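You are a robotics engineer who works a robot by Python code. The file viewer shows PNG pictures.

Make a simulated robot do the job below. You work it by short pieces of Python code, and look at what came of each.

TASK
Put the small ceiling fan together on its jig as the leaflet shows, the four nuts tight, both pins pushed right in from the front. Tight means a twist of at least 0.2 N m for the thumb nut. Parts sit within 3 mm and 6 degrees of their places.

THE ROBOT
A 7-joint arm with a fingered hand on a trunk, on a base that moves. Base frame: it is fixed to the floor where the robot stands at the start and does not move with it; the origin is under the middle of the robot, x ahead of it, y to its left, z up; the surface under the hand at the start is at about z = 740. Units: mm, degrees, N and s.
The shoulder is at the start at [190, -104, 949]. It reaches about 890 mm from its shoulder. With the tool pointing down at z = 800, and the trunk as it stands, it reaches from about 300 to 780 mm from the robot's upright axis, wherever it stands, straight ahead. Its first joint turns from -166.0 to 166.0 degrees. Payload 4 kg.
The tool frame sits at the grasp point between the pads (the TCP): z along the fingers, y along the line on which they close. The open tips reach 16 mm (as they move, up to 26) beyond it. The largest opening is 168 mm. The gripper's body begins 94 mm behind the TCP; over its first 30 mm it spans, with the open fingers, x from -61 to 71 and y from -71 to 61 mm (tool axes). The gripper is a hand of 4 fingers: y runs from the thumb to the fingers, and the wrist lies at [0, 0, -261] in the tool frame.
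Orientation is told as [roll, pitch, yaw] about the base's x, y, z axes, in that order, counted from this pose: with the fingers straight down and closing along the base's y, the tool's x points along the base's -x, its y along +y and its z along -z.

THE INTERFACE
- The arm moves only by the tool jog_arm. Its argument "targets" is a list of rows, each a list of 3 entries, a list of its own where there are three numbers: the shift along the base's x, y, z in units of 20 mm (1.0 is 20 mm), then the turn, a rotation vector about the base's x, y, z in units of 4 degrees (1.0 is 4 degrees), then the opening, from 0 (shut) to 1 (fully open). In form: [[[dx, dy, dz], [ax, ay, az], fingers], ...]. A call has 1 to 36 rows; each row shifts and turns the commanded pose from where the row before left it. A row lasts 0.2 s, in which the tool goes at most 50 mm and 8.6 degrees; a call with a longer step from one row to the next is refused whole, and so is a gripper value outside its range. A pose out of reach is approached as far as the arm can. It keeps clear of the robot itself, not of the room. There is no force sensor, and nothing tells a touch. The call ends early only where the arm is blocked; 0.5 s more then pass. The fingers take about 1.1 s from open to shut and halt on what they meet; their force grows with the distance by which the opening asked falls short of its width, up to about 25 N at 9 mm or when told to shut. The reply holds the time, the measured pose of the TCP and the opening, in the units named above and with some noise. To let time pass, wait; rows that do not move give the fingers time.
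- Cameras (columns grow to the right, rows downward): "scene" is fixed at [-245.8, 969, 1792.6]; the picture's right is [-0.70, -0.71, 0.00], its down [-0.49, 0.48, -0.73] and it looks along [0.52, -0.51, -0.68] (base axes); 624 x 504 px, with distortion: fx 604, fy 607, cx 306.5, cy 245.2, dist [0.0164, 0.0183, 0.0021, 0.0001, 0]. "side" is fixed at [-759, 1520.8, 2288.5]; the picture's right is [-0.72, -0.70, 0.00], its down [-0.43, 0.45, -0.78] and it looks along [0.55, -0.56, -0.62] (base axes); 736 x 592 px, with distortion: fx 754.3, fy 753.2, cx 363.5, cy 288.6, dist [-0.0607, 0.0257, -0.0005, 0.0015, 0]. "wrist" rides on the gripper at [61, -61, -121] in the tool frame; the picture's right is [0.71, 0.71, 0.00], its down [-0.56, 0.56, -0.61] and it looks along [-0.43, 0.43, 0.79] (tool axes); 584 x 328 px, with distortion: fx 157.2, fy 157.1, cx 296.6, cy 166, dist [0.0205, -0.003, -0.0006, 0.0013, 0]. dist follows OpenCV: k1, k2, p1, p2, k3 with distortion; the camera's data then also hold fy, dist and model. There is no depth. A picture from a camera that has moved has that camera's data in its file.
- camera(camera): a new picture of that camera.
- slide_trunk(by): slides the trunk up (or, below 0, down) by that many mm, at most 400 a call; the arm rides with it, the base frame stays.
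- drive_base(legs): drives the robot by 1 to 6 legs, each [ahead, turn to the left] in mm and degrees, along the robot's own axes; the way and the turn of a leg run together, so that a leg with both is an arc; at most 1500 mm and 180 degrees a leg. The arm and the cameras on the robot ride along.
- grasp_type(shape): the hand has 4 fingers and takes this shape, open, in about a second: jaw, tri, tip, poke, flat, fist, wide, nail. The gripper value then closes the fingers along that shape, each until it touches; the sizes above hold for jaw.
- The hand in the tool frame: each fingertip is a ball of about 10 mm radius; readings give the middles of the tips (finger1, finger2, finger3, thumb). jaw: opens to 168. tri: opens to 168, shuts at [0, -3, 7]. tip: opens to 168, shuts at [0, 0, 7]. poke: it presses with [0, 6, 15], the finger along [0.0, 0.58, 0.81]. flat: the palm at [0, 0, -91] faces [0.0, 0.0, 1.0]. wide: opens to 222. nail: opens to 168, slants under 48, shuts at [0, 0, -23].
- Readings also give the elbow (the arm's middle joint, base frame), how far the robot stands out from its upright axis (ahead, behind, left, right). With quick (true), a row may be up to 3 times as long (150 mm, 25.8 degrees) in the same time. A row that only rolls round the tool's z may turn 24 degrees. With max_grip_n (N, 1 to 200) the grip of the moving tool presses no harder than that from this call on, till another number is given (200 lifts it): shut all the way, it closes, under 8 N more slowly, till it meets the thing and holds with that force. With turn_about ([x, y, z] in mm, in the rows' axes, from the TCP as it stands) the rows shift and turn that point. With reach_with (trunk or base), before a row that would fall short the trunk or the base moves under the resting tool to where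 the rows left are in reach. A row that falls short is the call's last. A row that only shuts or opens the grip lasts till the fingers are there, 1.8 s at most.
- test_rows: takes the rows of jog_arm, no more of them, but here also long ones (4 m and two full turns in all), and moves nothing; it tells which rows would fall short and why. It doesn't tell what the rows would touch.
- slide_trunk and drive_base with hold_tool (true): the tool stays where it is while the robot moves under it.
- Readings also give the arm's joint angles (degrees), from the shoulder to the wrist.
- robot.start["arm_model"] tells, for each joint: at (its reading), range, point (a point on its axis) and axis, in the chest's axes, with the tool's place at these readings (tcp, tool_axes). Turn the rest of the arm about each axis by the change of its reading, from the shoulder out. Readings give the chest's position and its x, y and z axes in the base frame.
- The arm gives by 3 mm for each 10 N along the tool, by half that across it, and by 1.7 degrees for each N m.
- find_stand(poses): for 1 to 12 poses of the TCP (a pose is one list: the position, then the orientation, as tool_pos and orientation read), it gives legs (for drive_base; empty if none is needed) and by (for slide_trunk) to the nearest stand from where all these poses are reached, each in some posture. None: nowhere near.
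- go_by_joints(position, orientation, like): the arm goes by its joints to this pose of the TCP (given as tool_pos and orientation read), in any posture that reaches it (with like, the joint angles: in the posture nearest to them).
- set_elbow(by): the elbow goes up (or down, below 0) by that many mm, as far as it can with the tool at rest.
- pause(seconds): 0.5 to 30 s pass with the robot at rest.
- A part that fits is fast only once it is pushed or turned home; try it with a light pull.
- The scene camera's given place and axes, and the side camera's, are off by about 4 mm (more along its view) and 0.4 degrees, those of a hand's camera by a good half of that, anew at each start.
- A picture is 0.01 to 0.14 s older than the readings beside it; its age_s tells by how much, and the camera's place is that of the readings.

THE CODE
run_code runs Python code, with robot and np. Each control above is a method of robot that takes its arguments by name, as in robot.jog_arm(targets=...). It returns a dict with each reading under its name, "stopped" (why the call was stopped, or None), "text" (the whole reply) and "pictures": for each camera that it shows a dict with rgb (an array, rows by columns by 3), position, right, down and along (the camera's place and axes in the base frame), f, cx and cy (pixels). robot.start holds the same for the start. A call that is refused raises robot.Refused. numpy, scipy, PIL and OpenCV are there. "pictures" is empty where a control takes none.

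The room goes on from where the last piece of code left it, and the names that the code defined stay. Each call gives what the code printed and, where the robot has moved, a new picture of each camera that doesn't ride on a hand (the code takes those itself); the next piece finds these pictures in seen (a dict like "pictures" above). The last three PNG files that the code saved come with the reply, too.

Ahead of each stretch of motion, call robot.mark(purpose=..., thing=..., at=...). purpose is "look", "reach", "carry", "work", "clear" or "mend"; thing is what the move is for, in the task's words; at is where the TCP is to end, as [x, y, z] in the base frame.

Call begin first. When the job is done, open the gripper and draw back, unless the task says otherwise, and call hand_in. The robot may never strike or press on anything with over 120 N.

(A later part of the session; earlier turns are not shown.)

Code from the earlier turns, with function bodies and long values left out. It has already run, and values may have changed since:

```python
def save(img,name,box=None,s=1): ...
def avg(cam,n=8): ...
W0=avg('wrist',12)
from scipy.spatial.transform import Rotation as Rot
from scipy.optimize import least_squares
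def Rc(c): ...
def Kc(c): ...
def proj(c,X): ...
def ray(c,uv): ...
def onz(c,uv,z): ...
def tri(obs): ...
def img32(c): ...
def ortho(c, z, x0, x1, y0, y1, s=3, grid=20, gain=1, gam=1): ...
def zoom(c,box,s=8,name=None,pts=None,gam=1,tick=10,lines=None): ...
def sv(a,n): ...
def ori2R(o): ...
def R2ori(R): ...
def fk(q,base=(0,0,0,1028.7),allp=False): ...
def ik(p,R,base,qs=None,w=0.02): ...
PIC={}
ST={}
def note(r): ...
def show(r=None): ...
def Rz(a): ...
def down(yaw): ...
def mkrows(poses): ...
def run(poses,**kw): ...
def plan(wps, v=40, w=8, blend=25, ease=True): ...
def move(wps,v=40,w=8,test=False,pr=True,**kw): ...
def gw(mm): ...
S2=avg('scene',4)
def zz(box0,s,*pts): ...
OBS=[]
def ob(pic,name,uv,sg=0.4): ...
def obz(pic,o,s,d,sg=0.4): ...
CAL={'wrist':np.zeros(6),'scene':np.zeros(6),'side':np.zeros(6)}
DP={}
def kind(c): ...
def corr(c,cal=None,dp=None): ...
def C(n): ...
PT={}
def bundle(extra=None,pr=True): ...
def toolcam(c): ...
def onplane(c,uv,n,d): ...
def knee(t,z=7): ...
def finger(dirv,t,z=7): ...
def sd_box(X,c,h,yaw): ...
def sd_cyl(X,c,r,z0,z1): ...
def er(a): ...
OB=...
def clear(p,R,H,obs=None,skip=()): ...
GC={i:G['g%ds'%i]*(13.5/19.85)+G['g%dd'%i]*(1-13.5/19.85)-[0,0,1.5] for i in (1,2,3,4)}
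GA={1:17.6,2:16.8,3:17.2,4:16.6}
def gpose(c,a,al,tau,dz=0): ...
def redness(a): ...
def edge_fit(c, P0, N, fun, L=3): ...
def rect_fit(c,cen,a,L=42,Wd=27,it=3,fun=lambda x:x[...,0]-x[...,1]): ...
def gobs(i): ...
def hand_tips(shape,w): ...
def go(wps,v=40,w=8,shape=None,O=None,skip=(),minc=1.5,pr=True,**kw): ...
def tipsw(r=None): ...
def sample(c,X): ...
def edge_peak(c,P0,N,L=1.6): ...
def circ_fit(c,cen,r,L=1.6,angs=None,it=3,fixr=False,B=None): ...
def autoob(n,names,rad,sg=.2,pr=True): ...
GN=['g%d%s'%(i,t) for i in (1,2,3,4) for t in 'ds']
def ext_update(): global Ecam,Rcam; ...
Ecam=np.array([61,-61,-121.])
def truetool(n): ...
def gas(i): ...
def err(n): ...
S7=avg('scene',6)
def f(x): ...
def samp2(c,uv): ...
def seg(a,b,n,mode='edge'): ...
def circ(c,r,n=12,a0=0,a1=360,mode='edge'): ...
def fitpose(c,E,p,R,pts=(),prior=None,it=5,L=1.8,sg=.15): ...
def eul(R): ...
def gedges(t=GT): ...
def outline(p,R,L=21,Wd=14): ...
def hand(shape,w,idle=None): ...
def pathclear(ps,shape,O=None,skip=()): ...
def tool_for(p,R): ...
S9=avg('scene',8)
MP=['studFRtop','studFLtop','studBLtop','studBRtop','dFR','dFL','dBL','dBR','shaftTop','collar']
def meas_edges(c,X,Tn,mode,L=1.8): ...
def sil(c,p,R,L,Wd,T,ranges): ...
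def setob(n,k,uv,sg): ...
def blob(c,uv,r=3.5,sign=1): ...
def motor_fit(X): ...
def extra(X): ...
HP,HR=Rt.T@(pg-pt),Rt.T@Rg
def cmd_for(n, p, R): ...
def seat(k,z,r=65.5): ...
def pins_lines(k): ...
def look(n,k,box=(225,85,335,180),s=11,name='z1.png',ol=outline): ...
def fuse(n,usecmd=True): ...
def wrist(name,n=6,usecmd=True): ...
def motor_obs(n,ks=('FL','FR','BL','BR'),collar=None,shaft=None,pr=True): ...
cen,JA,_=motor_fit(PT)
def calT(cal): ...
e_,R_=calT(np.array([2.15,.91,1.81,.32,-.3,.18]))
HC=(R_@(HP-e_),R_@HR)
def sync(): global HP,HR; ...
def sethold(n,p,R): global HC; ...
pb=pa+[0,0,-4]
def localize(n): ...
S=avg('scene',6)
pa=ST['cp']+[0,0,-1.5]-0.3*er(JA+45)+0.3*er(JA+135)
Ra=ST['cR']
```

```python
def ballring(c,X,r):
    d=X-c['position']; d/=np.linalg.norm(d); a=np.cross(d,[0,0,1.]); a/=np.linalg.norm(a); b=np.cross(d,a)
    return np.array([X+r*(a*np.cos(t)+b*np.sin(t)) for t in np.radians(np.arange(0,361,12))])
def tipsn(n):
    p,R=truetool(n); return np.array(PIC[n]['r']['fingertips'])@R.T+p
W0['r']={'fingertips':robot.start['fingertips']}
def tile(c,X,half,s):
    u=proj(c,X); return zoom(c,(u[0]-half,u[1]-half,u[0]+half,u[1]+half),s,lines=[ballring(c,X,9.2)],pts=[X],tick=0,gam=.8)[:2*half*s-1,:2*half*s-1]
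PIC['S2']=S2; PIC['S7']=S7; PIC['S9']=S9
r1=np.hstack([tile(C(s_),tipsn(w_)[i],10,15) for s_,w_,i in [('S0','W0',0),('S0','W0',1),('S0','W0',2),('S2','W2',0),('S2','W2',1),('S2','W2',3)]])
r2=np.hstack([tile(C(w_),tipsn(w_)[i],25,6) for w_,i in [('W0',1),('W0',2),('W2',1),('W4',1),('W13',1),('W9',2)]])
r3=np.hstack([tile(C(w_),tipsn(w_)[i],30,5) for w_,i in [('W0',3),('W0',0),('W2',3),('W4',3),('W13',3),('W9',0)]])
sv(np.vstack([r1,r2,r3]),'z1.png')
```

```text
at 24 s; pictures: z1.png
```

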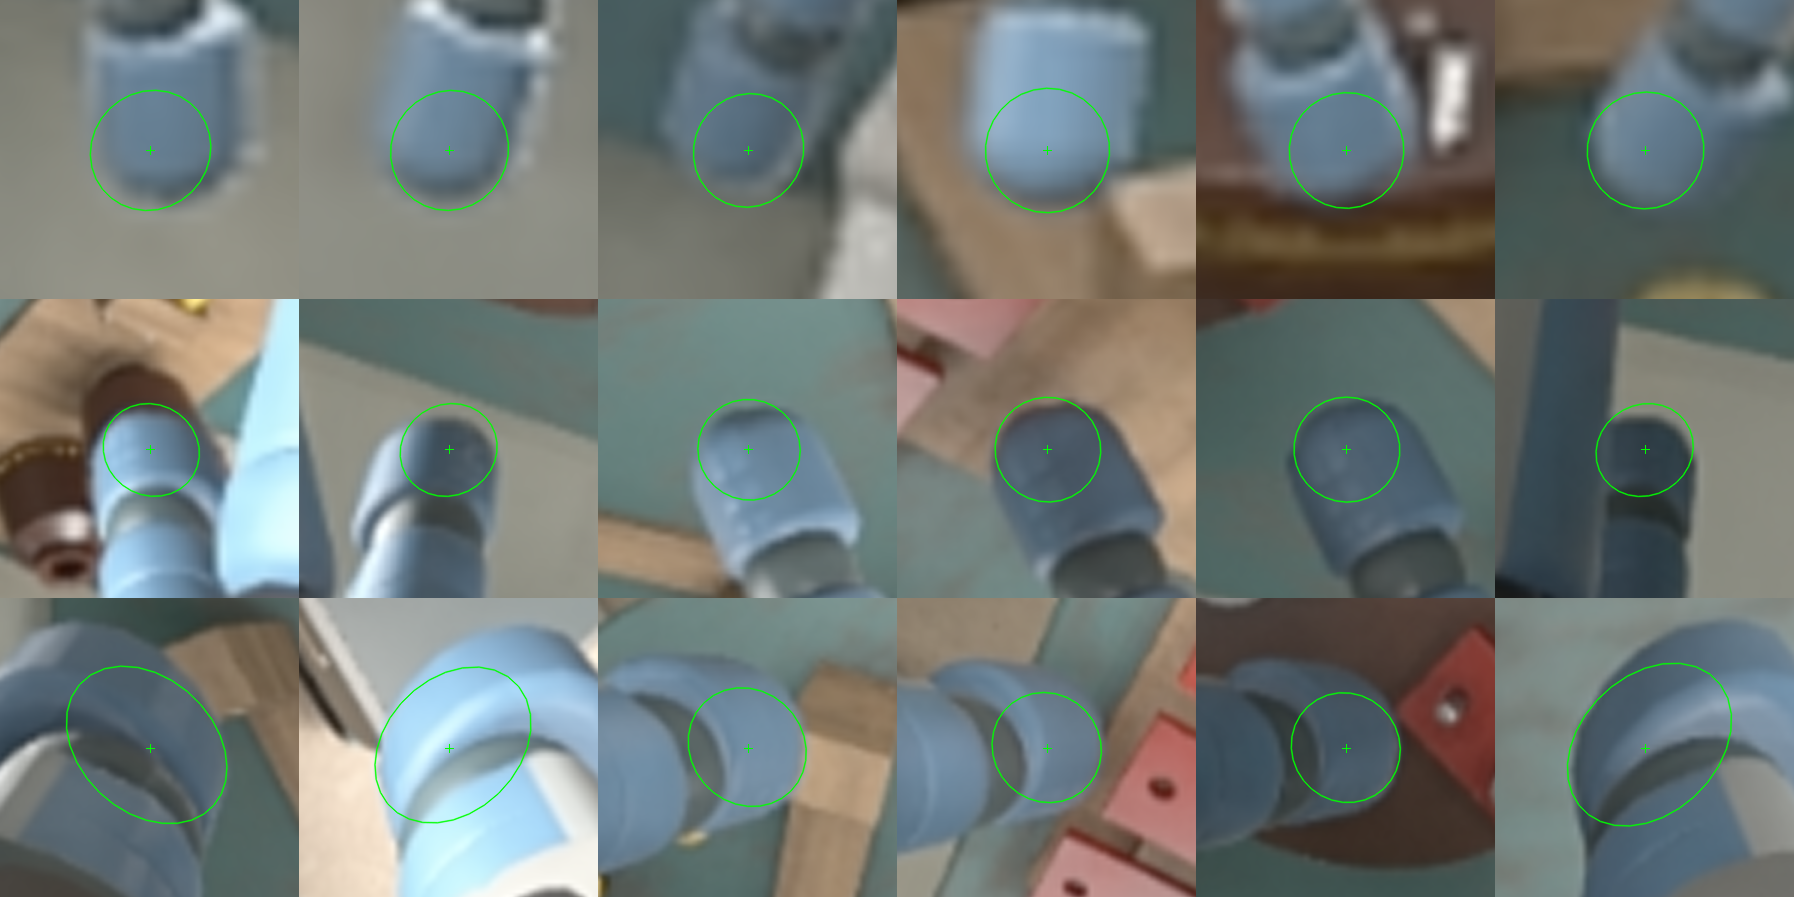

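```python
ZG=np.mean([PT[k][2] for k in GN]); print(ZG)
for i in (1,3,4): GC[i],GA[i]=gas(i)
ZM=810.5
p1,R1=gpose(GC[1],GA[1],33.4,0,-1.6); print(p1,R2ori(R1),GA)
O1=dict(OB); O1.update({'g%d'%j:gobs(j) for j in (3,4)})
print(clear(p1,R1,hand('tipa',58),O1)[:4])
robot.mark(purpose='reach',thing='gasket',at=p1.round(1).tolist())
c0=ST['cp']
go([(c0+[0,5,52],None,None),([560,40,900],R1,gw(58)),(p1+[0,0,85],None,None),(p1+[0,0,16],None,None)],v=[30,45,45,30],shape='tip',O=O1)
wrist('W14',8); autoob('W14',['g1d','g1s','g3d','g3s','g4d','g4s'],[2.7,3.6]*3); localize('W14')
zoom(C('W14'),(225,85,385,200),8,'z1.png',lines=outline(GC[1]+[0,0,1.2],Rz(GA[1]))+[ballring(C('W14'),x,9.2) for x in tipsn('W14')[[1,3]]],gam=.8)
```

```text
762.4772303534511
[438.23 102.92 766.68] [  0.     0.   -38.63] {1: np.float64(17.965080486925906), 2: np.float64(16.660593159225808), 3: np.float64(17.081753978013026), 4: np.float64(17.389747907643667)}
[(np.float64(3.4), 'tray'), (np.float64(10.4), 'table'), (np.float64(21.9), 'post1'), (np.float64(24.8), 'shackle')]
clearance (np.float64(18.4), 'shaft', 0)
t 27.6 pos [438.7, 102.6, 781.9] ori [-0.2, -0.2, -38.4] w 58.8 stop None
   q [44.0, -98.5, 13.9, 136.7, 0.1, 29.5, 2.9] tips [[122.5, -0.4, -11.7], [-0.1, 38.6, 7.6], [-123.6, -0.5, -12.5], [-0.3, -37.8, 6.3]] trunk [-513.0, 77.0]
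   cmd [438.23 102.92 782.68] [ -0.    -0.   -38.63] meas-cmd [ 0.47 -0.32 -0.78]
W14 g1d [-0.04 -0.62] 2.65 0.07
W14 g1s [ 0.06 -0.81] 3.5 0.16
W14 g3d [-0.1  -0.45] 2.79 0.11
W14 g3s [ 0.08 -0.4 ] 3.42 0.14
W14 g4d [1.24 1.69] 3.04 0.71
W14 g4s [-0.17 -2.89] 2.28 0.76
W14 dp [ 0.13  0.55 -0.26 -0.01  0.01 -0.02] res [ 0.   0.   0.2 -0.  -0.1  0.1 -0.  -0.1 -1.4 -1.6  2.3  0.4] err [ 0.67  0.73 -0.91]
at 28 s; pictures: scene, side, z1.png
```

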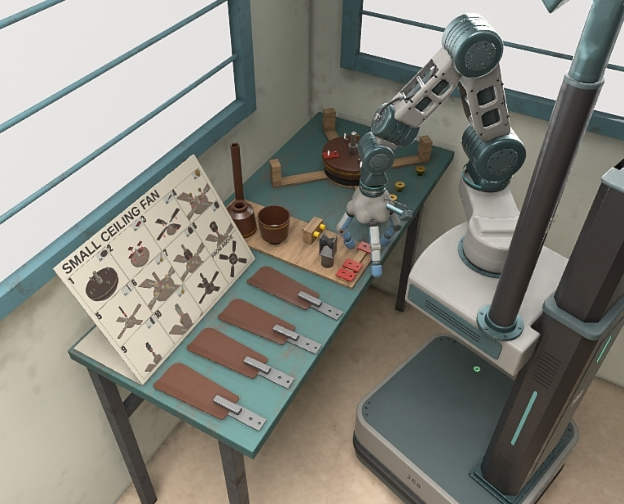

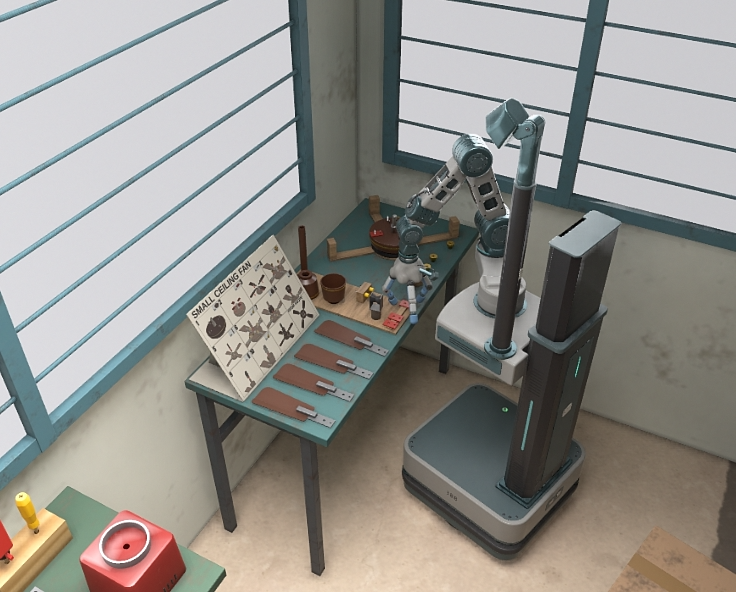

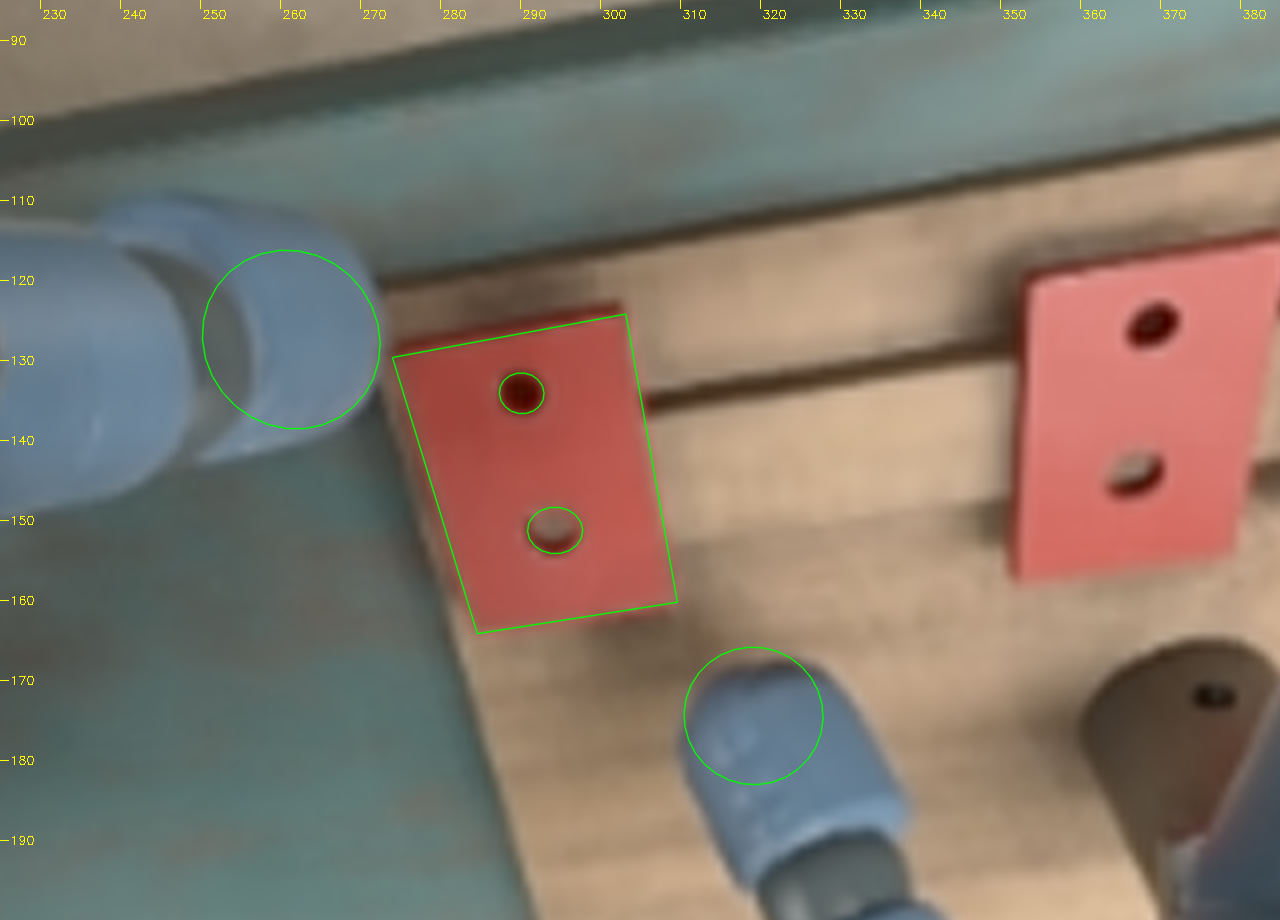

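```python
OBS[:]=[o for o in OBS if not(o[0]=='W14' and o[1][:2]=='g4')]; localize('W14')
pc,Rc_=cmd_for('W14',p1,R1); Rc_=ST['cR']; pc[2]=p1[2]+0.3; print(pc)
go([(pc,Rc_,None)],v=8)
r=run([(pc,Rc_,0.0)],max_grip_n=3); show(r)
wrist('W15',6)
zoom(C('W15'),(245,105,345,195),10,'z1.png',lines=outline(GC[1]+[0,0,1.2],Rz(GA[1]))+[ballring(C('W15'),x,9.2) for x in tipsn('W15')[[1,3]]],gam=.8)
```

```text
W14 dp [ 0.15  0.59 -0.27 -0.01  0.   -0.01] res [ 0.   0.   0.2 -0.  -0.1  0.1 -0.  -0.1] err [ 0.69  0.74 -0.94]
[437.55 102.17 766.98]
t 28.5 pos [437.2, 102.5, 767.2] ori [-0.1, 0.0, -38.6] w 58.8 stop None
   q [43.9, -98.4, 16.7, 137.3, 0.1, 26.1, 3.0] tips [[122.5, -0.4, -11.7], [-0.1, 38.6, 7.6], [-123.6, -0.5, -12.5], [-0.3, -37.8, 6.3]] trunk [-513.0, 77.0]
   cmd [437.55 102.17 766.98] [ -0.    -0.   -38.63] meas-cmd [-0.35  0.33  0.22]
t 29.7 pos [437.3, 102.6, 767.0] ori [-0.1, 0.0, -38.6] w 47.9 stop None
   q [43.8, -98.4, 16.8, 137.3, 0.1, 26.1, 3.0] tips [[116.3, -0.9, -7.7], [0.0, 32.0, 6.8], [-119.1, -0.3, -7.9], [-0.4, -33.3, 8.0]] trunk [-513.0, 77.0]
   cmd [437.55 102.17 766.98] [ -0.    -0.   -38.63] meas-cmd [-0.25  0.43  0.02]
at 30 s; pictures: scene, side, z1.png
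```

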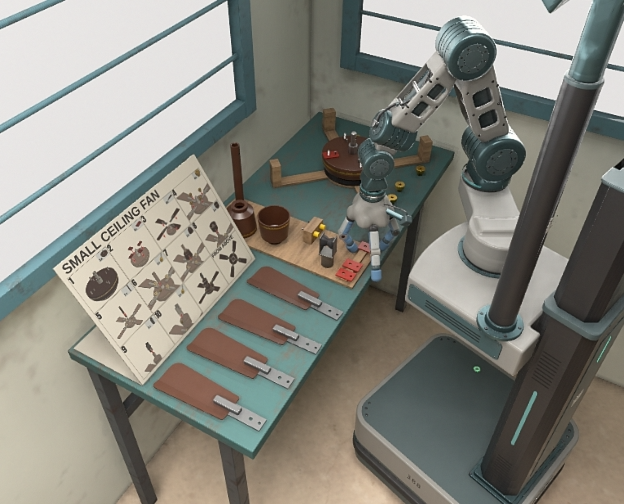

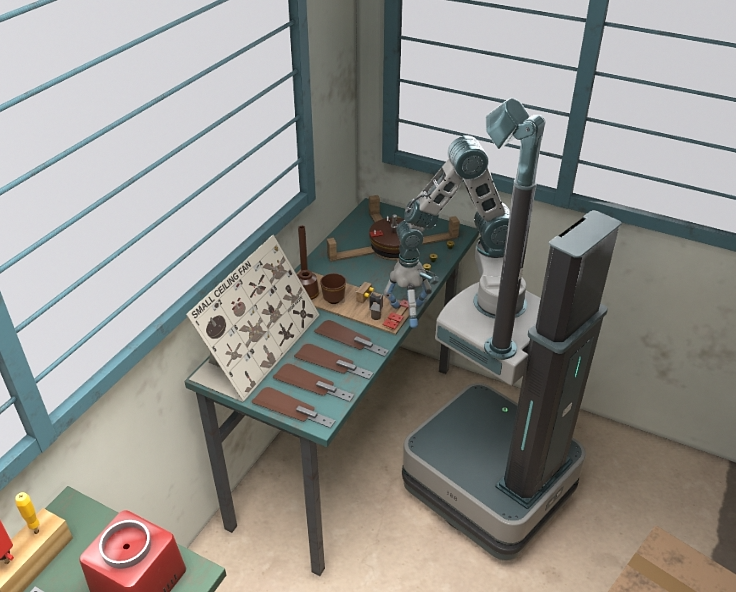

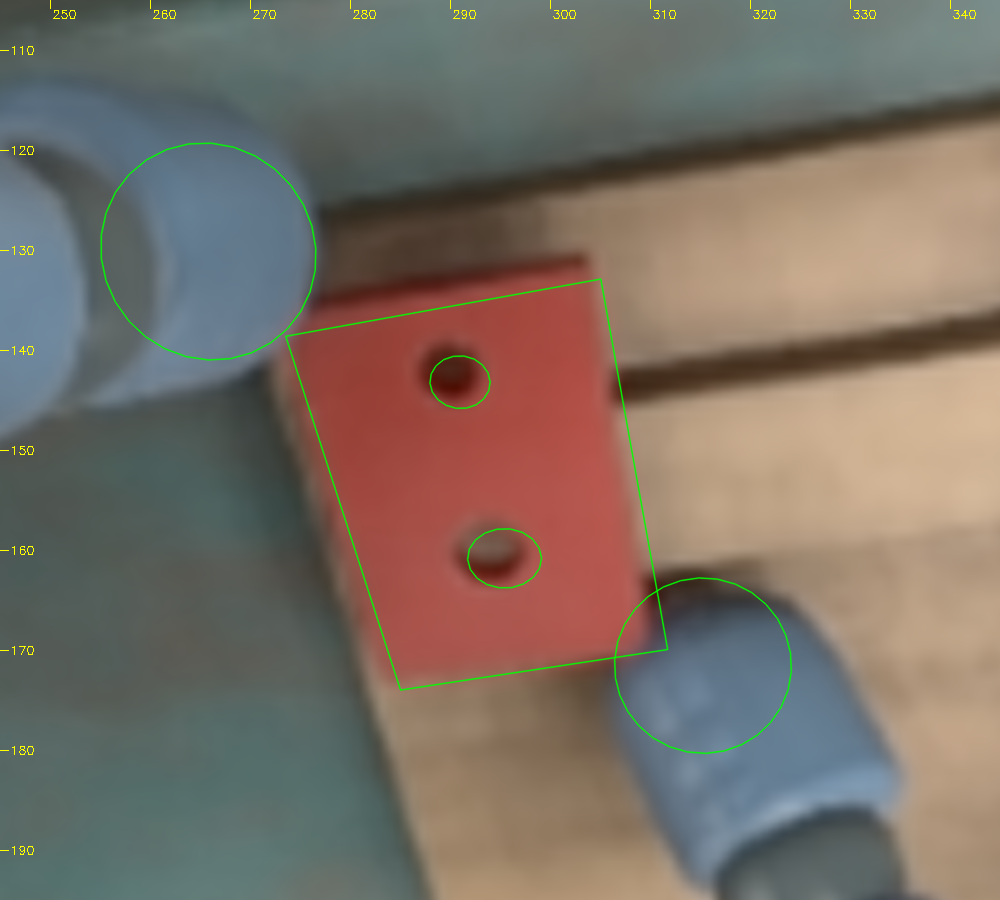

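```python
robot.mark(purpose='carry',thing='gasket',at=(seat('FR',826)[0]).round(1).tolist())
go([(pc+[0,0,24],None,None)],v=10)
wrist('W16',6)
sv(np.hstack([zoom(C('W15'),(245,105,345,195),9),zoom(C('W16'),(245,105,345,195),9)]),'z1.png')
```

```text
t 30.7 pos [436.7, 101.1, 790.4] ori [-0.1, 0.0, -38.6] w 46.5 stop None
   q [43.9, -98.5, 11.8, 137.2, 0.1, 31.1, 3.0] tips [[113.9, -0.4, -4.7], [0.2, 32.5, 7.3], [-110.4, -0.2, -3.1], [0.1, -33.2, 7.0]] trunk [-513.0, 77.0]
   cmd [437.55 102.17 790.98] [ -0.    -0.   -38.63] meas-cmd [-0.85 -1.07 -0.58]
at 31 s; pictures: scene, side, z1.png
```

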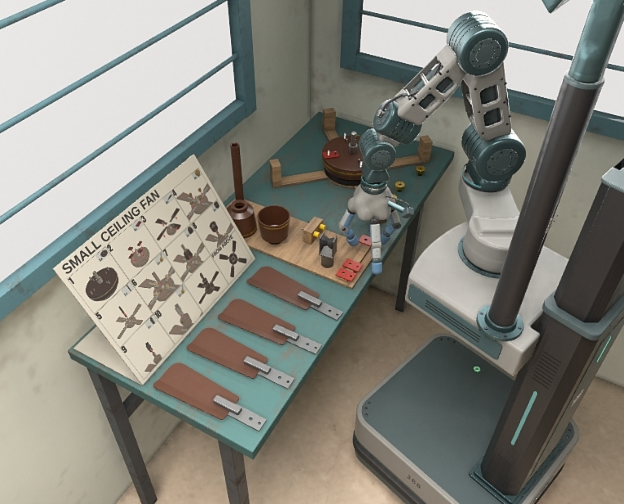

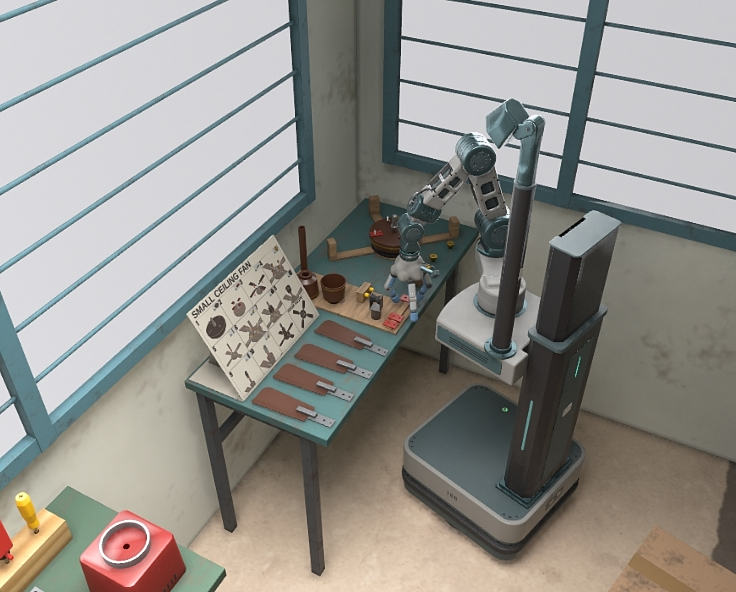

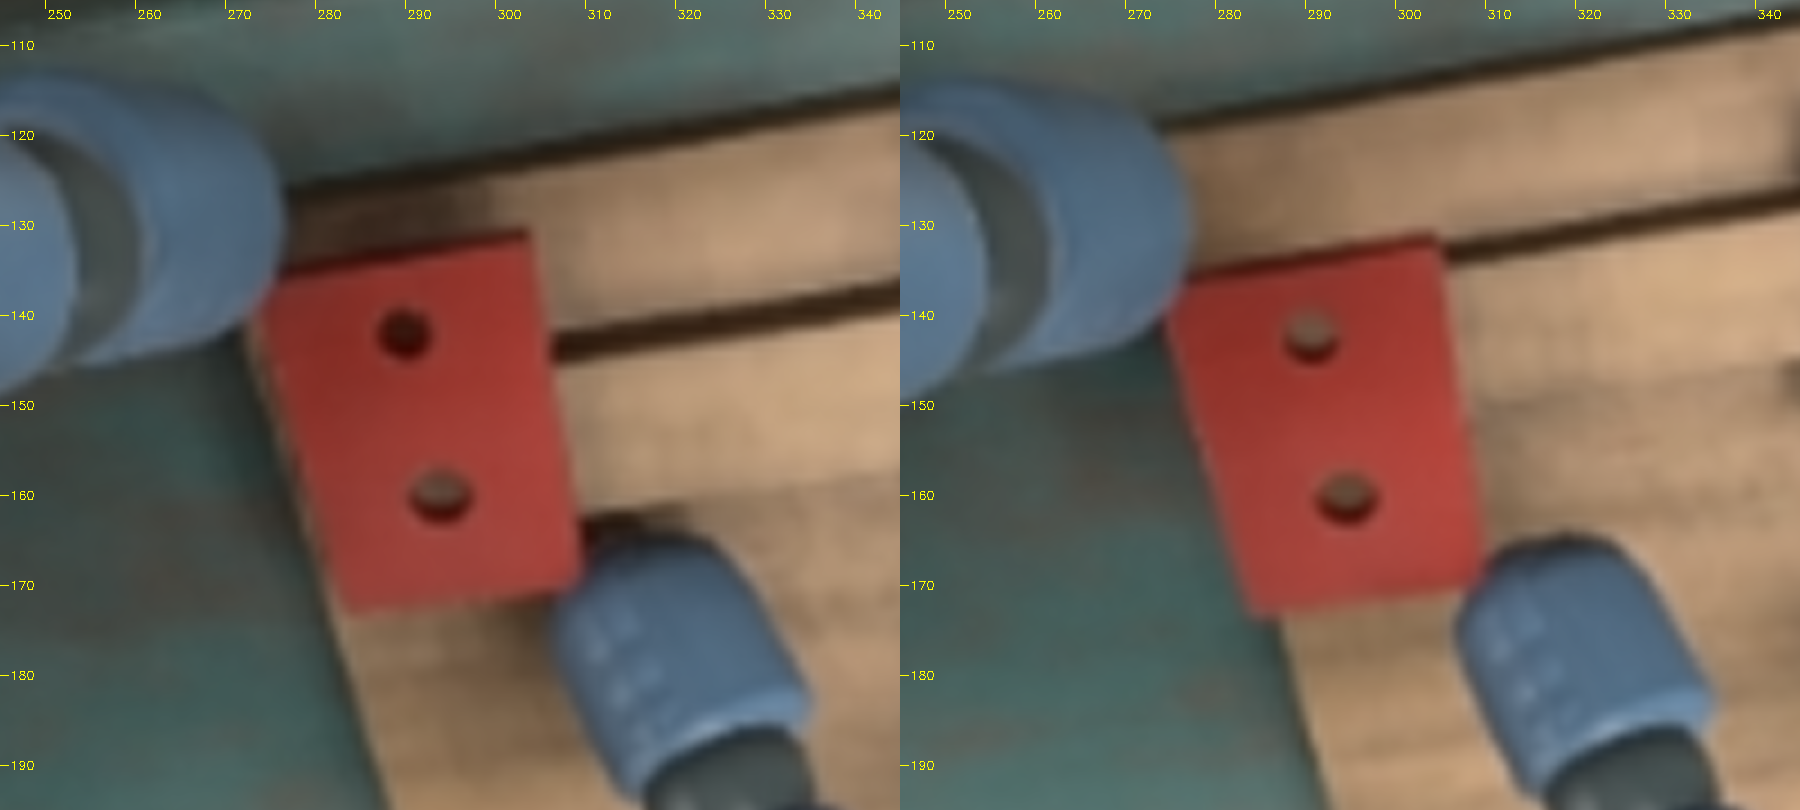

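```python
autoob('W15',['g3d','g3s'],[2.7,3.6]); localize('W15')
def holes_pose(n,p,R):
    c=C(n); a=circ_fit(c,p+R@[-13.5,0,0],2.7,L=2,B=R.T[:2])[0]; b=circ_fit(c,p+R@[6.5,0,0],3.5,L=2,B=R.T[:2])[0]
    d=R.T@(b-a); da=np.degrees(np.arctan2(d[1],d[0])); R2=R@Rz(da); print('  holes',n,'spacing',np.linalg.norm(d).round(2),'shift',R.T@((a+b)/2+R2@[3.5,0,0]-p),'turn',round(da,2))
    return (a+b)/2+R2@[3.5,0,0],R2
def held(n):
    pt,Rt=truetool(n); return pt+Rt@HP,Rt@HR
def gfit(n,p,R):
    c=C(n); E=sil(c,p,R,42.7,28.05,2.5,dict(l=(-15,12,9),r=(-12,15,9),f=(-8,8,5),n=(-8,8,5)))+circ((6.5,0,0),3.5,12)+circ((-13.5,0,0),2.7,10)
    p2,R2,res,sd=fitpose(c,E,p,R,L=2.2); print('  free fit',n,R.T@(p2-p),eul(R.T@R2),res.std().round(2),sd); return p2,R2
p,R=holes_pose('W15',GC[1]+[0,0,1.2],Rz(GA[1])); sethold('W15',p,R); gfit('W15',p,R)
p,R=holes_pose('W16',*held('W16')); sethold('W16',p,R); gfit('W16',p,R); print(HP)
ST['held']=47
pp,Rp=tool_for(*seat('FR',819.5)); print(pp,R2ori(Rp),clear(pp,Rp,hand('tipa',56))[:4])
c0=ST['cp']; dy=R2ori(Rp)[2]-R2ori(ST['cR'])[2]; dy=dy-360 if dy>0 else dy; print(dy)
wp=[(c0+[0,0,70],None,None),([540,-40,905],dy*.5,None),(pp+[-10,-10,85],dy*.5,None),(pp+[0,0,24],None,None)]
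go(wp,v=[25,35,35,22],shape='tipa')
wrist('W17',8)
zoom(C('W17'),(150,0,450,220),5.5,'z1.png',lines=outline(*held('W17'))+pins_lines('FR'),pts=[PT[x] for x in MP],gam=.7)
```

```text
W15 g3d [-0.22 -0.43] 2.77 0.09
W15 g3s [-0.13 -0.46] 3.38 0.37
W15 dp [ 0.08  0.29  0.15 -0.01  0.   -0.  ] res [-0.   0.1  0.1 -0. ] err [ 0.26  0.43 -0.06]
  holes W15 spacing 20.22 shift [-0.85 -0.79  0.  ] turn -1.48
  free fit W15 [ 0.41 -0.17 -0.84] [ 3.1  -2.3   0.56] 0.33 [0.31 0.07 0.44 1.   0.54 0.22]
  holes W16 spacing 20.42 shift [ 0.3   0.59 -0.  ] turn 0.05
  free fit W16 [ 1.02 -0.32 -1.88] [ 0.89 -2.89  0.33] 0.17 [0.24 0.06 0.37 0.95 0.55 0.24]
[-0.   -0.04  4.44]
[ 668.56 -178.74  823.94] [  -0.09   -0.09 -173.57] [(np.float64(-2.8), 'motor'), (np.float64(-1.0), 'stud3'), (np.float64(14.3), 'collar'), (np.float64(18.3), 'shaft')]
-134.9318602396681
clearance (np.float64(8.3), 'stud3', 68)
t 35.9 pos [669.0, -180.3, 848.5] ori [0.1, 0.3, -173.6] w 46.5 stop None
   q [53.8, -47.5, 28.0, 97.1, 0.1, 54.7, 77.2] tips [[113.9, -0.4, -4.7], [0.2, 32.5, 7.3], [-110.4, -0.2, -3.1], [0.1, -33.2, 7.0]] trunk [-513.0, 77.0]
   cmd [ 668.56 -178.74  847.94] [  -0.     -0.   -173.57] meas-cmd [ 0.44 -1.56  0.56]
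at 36 s; pictures: scene, side, z1.png
```

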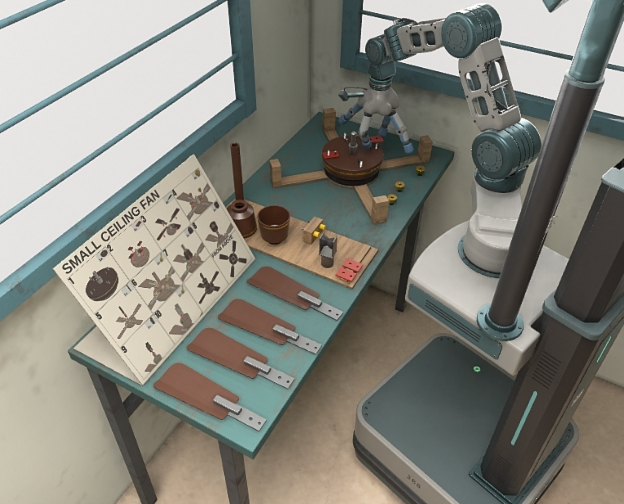

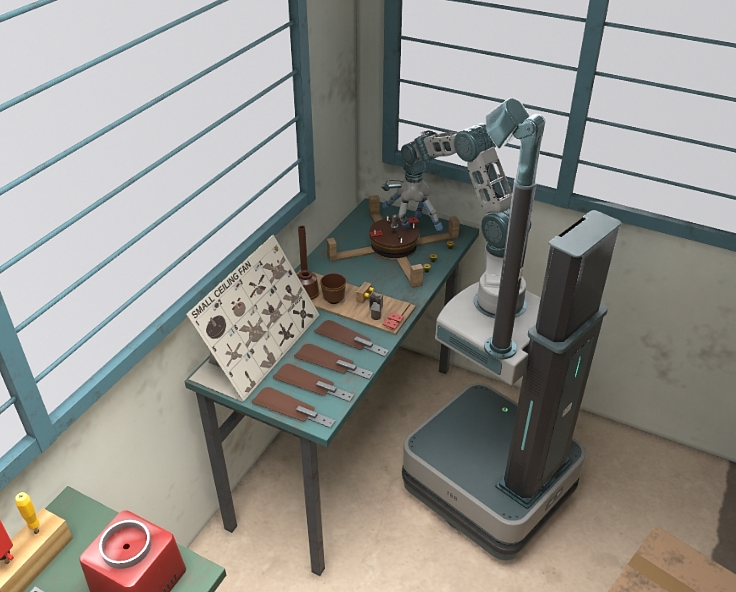

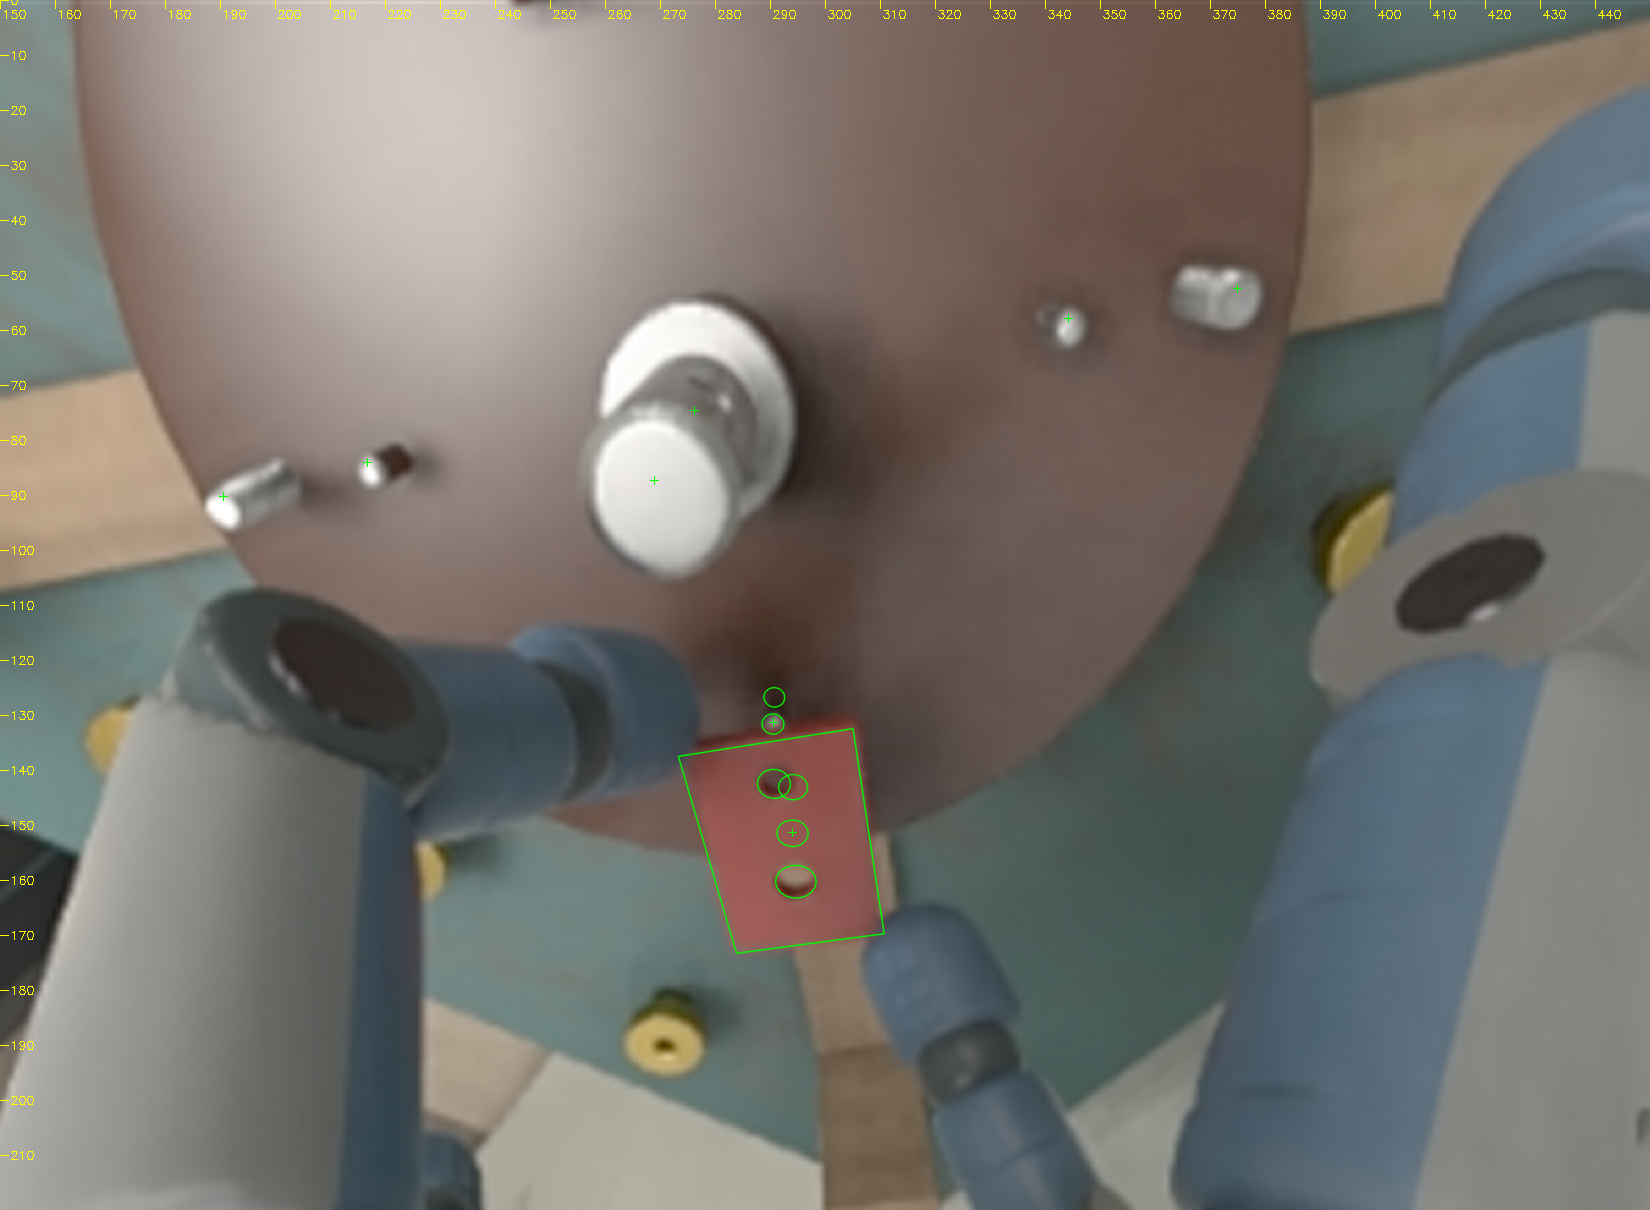

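```python
cw=C('W17')
setob('W17','dFL',blob(cw,(217.5,85.5),3.6),.25); setob('W17','dBR',blob(cw,(344.5,59.7),4.5),.25)
setob('W17','studFLtop',blob(cw,(190.5,93),4.2),.4); setob('W17','studBRtop',(375.2,54.3),.4); setob('W17','nutA',(271,190.1),.3)
a=circ_fit(cw,onz(cw,(270.3,90.5),875.5),6.6,L=1.2); print(a); setob('W17','shaftTop',proj(cw,a[0]),.25)
a=circ_fit(cw,onz(cw,(276.6,76),834.8),13.05,L=1.5,angs=range(-40,130,10),fixr=True); print(a); setob('W17','collar',proj(cw,a[0]),.25)
setob('W13','studBLtop',(298.6,140.4),.4); setob('W13','dBL',blob(C('W13'),(287,124.5),3.3),.3); setob('W12','studBLtop',(294.1,156.3),.4)
OBS[:]=[o for o in OBS if not(o[0]=='W15' and o[1]=='g3s')]
bundle(extra); sync(); cen,JA,_=motor_fit(PT); MC=cen[:2]; M3=np.r_[MC,0]; print(cen,JA,{k:PT[k][2].round(1) for k in MP+['fBL','g3d','nutA','pin1']},err('W17'))
p,R=holes_pose('W17',*held('W17')); gfit('W17',p,R); print(HP)
```

```text
(array([ 699.05, -122.59,  875.5 ]), np.float64(6.42725955828513), np.float64(0.16426145030423597))
(array([ 698.81, -122.7 ,  834.8 ]), 13.05, np.float64(0.19971312640214206))
{'wrist': array([ 1.71, -0.05,  3.19,  0.38, -0.38,  0.12]), 'scene': array([ -1.28,   2.78, -11.1 ,   0.29,   0.33,   0.36]), 'side': array([-0.39,  0.27, -1.36, -0.08,  0.17, -0.08])}
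D0 rms 0.19 None []
S0 rms 0.29 None [('shFR', array([ 0.1, -1.5]))]
W0 rms 0.24 [-0.1  -0.01  0.02  0.05  0.   -0.04] []
W1 rms 0.15 [-0.11 -0.12 -0.3   0.03 -0.01 -0.  ] []
W10 rms 0.05 [-0.51 -0.29 -0.16  0.   -0.02  0.01] []
W11 rms 0.03 [-0.15  0.04 -0.18 -0.01 -0.01  0.01] []
W12 rms 0.08 [-0.01 -0.11 -0.08  0.    0.01 -0.01] []
W13 rms 0.15 [ 0.38  0.21 -0.02 -0.02  0.03  0.02] []
W14 rms 0.06 [ 0.08  0.51 -0.23 -0.01 -0.   -0.02] []
W15 rms 0.02 [ 0.03  0.22  0.15 -0.01  0.   -0.  ] []
W17 rms 0.25 [ 0.07  0.27 -0.36  0.03  0.02  0.01] []
W2 rms 0.13 [ 0.11 -0.07  0.37  0.03  0.04 -0.01] []
W3 rms 0.13 [-0.17 -0.14  0.2   0.01 -0.01 -0.01] []
W4 rms 0.08 [-0.02 -0.03  0.32  0.01  0.01  0.01] []
W5 rms 0.06 [ 0.06 -0.46  0.22  0.02  0.   -0.  ] []
W7 rms 0.14 [ 0.22 -0.09  0.04 -0.01  0.01  0.02] []
W9 rms 0.19 [ 0.1   0.    0.03  0.01 -0.01 -0.02] []
[ 699.27 -121.61  820.9 ] 16.63759379916519 {'studFRtop': np.float64(827.6), 'studFLtop': np.float64(827.8), 'studBLtop': np.float64(827.3), 'studBRtop': np.float64(827.5), 'dFR': np.float64(820.9), 'dFL': np.float64(820.9), 'dBL': np.float64(820.9), 'dBR': np.float64(820.9), 'shaftTop': np.float64(875.0), 'collar': np.float64(834.6), 'fBL': np.float64(810.5), 'g3d': np.float64(761.8), 'nutA': np.float64(762.7), 'pin1': np.float64(778.7)} [ 0.53 -0.29 -0.3 ]
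  holes W17 spacing 19.13 shift [-0.7   0.19  0.  ] turn -1.84
  free fit W17 [-1.17  0.32  2.35] [ 1.62  0.83 -0.08] 0.59 [0.19 0.23 0.45 0.53 0.95 0.23]
[ 0.06 -0.54  4.96]
at 36 s; pictures: none, as the robot has not moved
```

```python
ZG=np.mean([PT[k][2] for k in GN])
for i in (1,3,4): GC[i],GA[i]=gas(i)
p,R=holes_pose('W15',GC[1]+[-.5,-.8,1.2],Rz(GA[1])); sethold('W15',p,R)
p,R=holes_pose('W16',*held('W16')); p=p+(p-C('W16')['position'])*0.004; sethold('W16',p,R); print(HP)
pa,Ra=cmd_for('W17',*tool_for(*seat('FR',832.5))); print(pa-ST['cp'])
go([(pa,Ra,None)],v=6)
wrist('W18',8); motor_obs('W18',('FL','BR'),shaft=range(0,360,20)); localize('W18')
def look(n,k,box=(255,120,335,185),s=12,name='z1.png',ol=outline):
    pg,Rg=held(n); print('part z %.1f'%pg[2],eul(Rg),'off seat',((pg-seat(k,0)[0])@seat(k,0)[1])[:2])
    sv(np.hstack([zoom(C(n),box,s,lines=ol(pg,Rg)+pins_lines(k),gam=.7),zoom(C(n),box,s,gam=.7)]),name)
look('W18','FR')
```

```text
holes W15 spacing 20.25 shift [-0.14 -0.16  0.  ] turn -1.24
  holes W16 spacing 20.45 shift [ 0.3   0.59 -0.  ] turn 0.05
[-0.23 -0.26  5.56]
[-0.67 -0.46 -9.58]
t 36.6 pos [669.7, -178.7, 838.4] ori [-0.3, 0.0, -173.5] w 46.5 stop None
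   q [53.8, -47.1, 29.2, 97.3, -0.4, 53.6, 77.3] tips [[113.9, -0.4, -4.7], [0.2, 32.5, 7.3], [-110.4, -0.2, -3.1], [0.1, -33.2, 7.0]] trunk [-513.0, 77.0]
   cmd [ 667.89 -179.19  838.36] [  -0.18   -0.32 -173.45] meas-cmd [1.81 0.49 0.04]
W18 [('FL', array([-0.84, -0.17])), ('BR', array([-0.96, -0.46])), ('shaft', array([-0.25,  0.17]), np.float64(0.26))]
W18 dp [ 0.28 -0.29  0.03  0.05  0.02  0.01] res [ 0.1  0.   0.3  0.3 -0.3 -0.2] err [ 0.82 -0.18 -0.02]
part z 832.8 [  -0.06    0.13 -118.42] off seat [-0.25  0.19]
at 37 s; pictures: scene, side, z1.png
```

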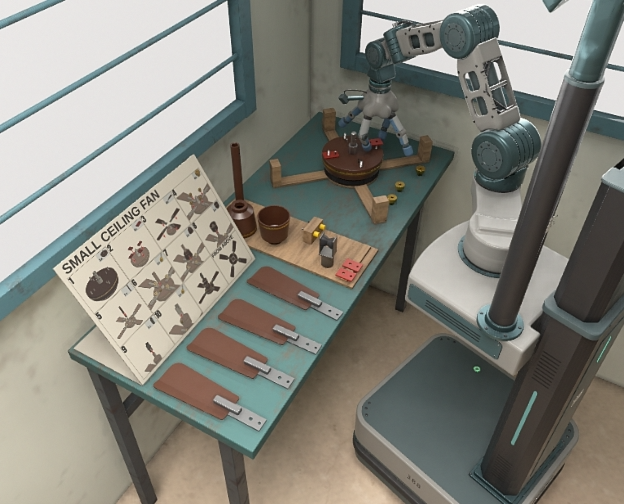

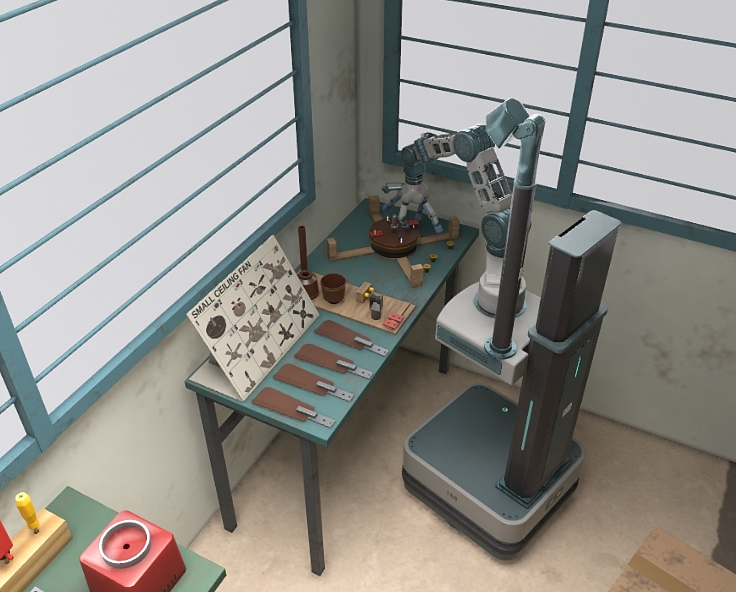

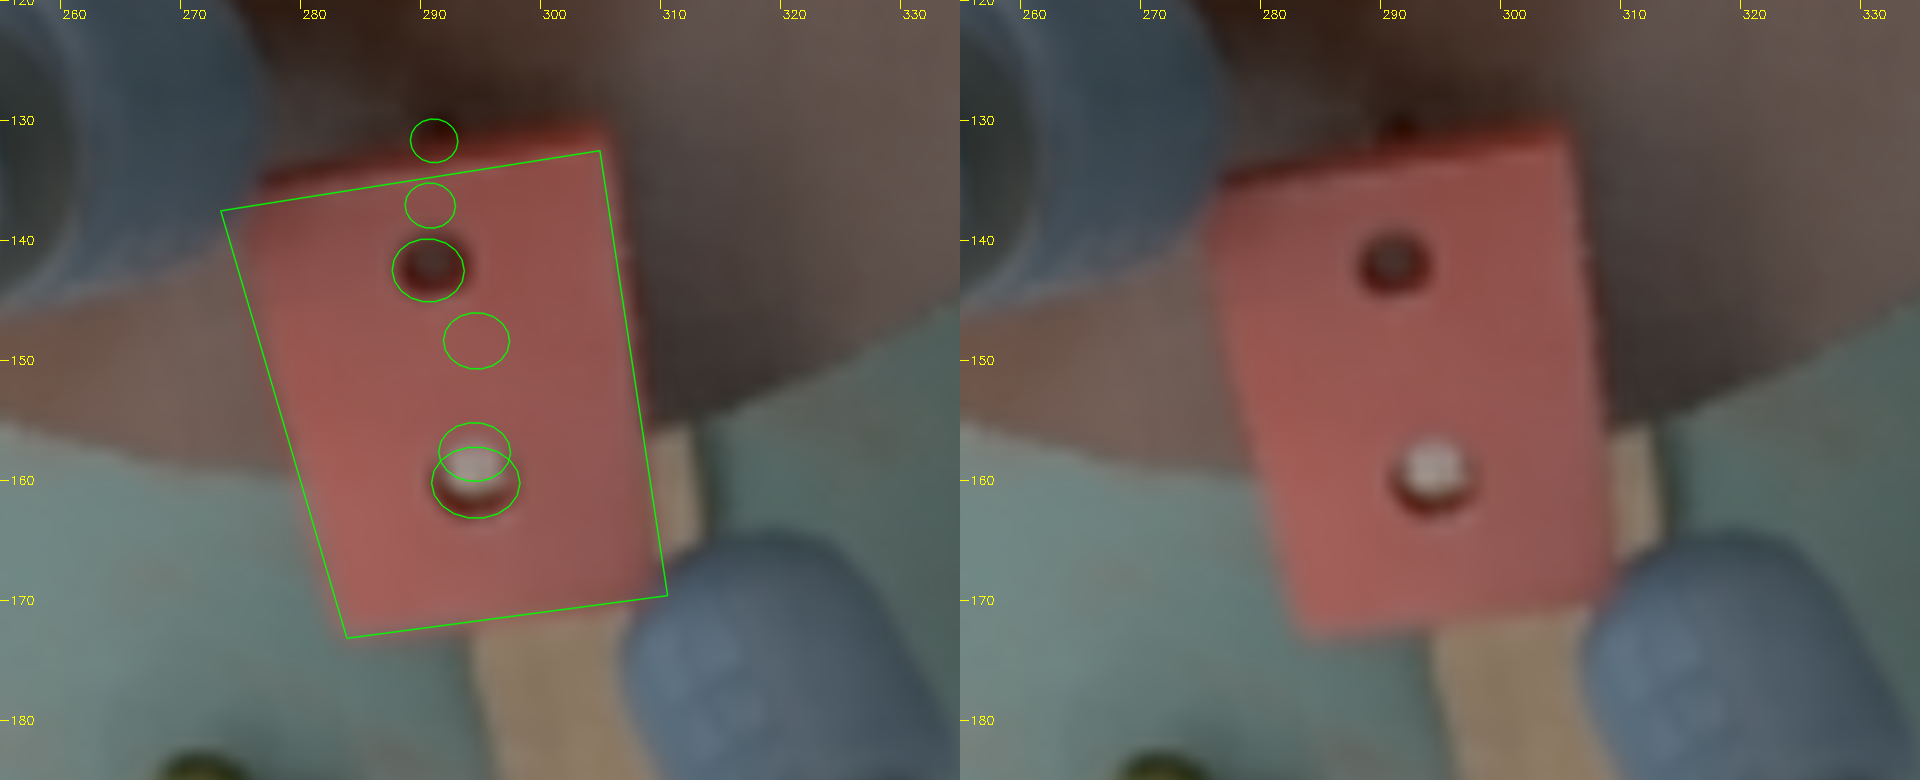

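```python
pa=ST['cp']+seat('FR',0)[1]@[.15,-.1,0]; Ra=ST['cR']
run([(pa+[0,0,-z],Ra,0) for z in (1.5,3,4.5,6,8,10,11.5)]); show()
wrist('W19',8); motor_obs('W19',('FL','BR')); localize('W19'); look('W19','FR')
```

```text
t 38.3 pos [668.6, -180.0, 828.0] ori [-0.3, 0.0, -173.5] w 46.6 stop None
   q [53.8, -47.1, 30.4, 97.9, -0.4, 51.8, 77.2] tips [[113.9, -0.4, -4.7], [0.2, 32.5, 7.3], [-110.4, -0.2, -3.1], [0.1, -33.2, 7.0]] trunk [-513.0, 77.0]
   cmd [ 667.73 -179.28  826.86] [  -0.18   -0.32 -173.45] meas-cmd [ 0.87 -0.72  1.14]
W19 [('FL', array([-0.46,  0.85])), ('BR', array([-0.57,  0.34]))]
W19 dp [ 0.41  0.   -0.19  0.    0.02  0.03] res [ 0.  -0.3  0.   0.2] err [ 0.78 -0.5   0.19]
part z 821.5 [  -0.09    0.16 -118.39] off seat [0.2  0.21]
at 38 s; pictures: scene, side, z1.png
```

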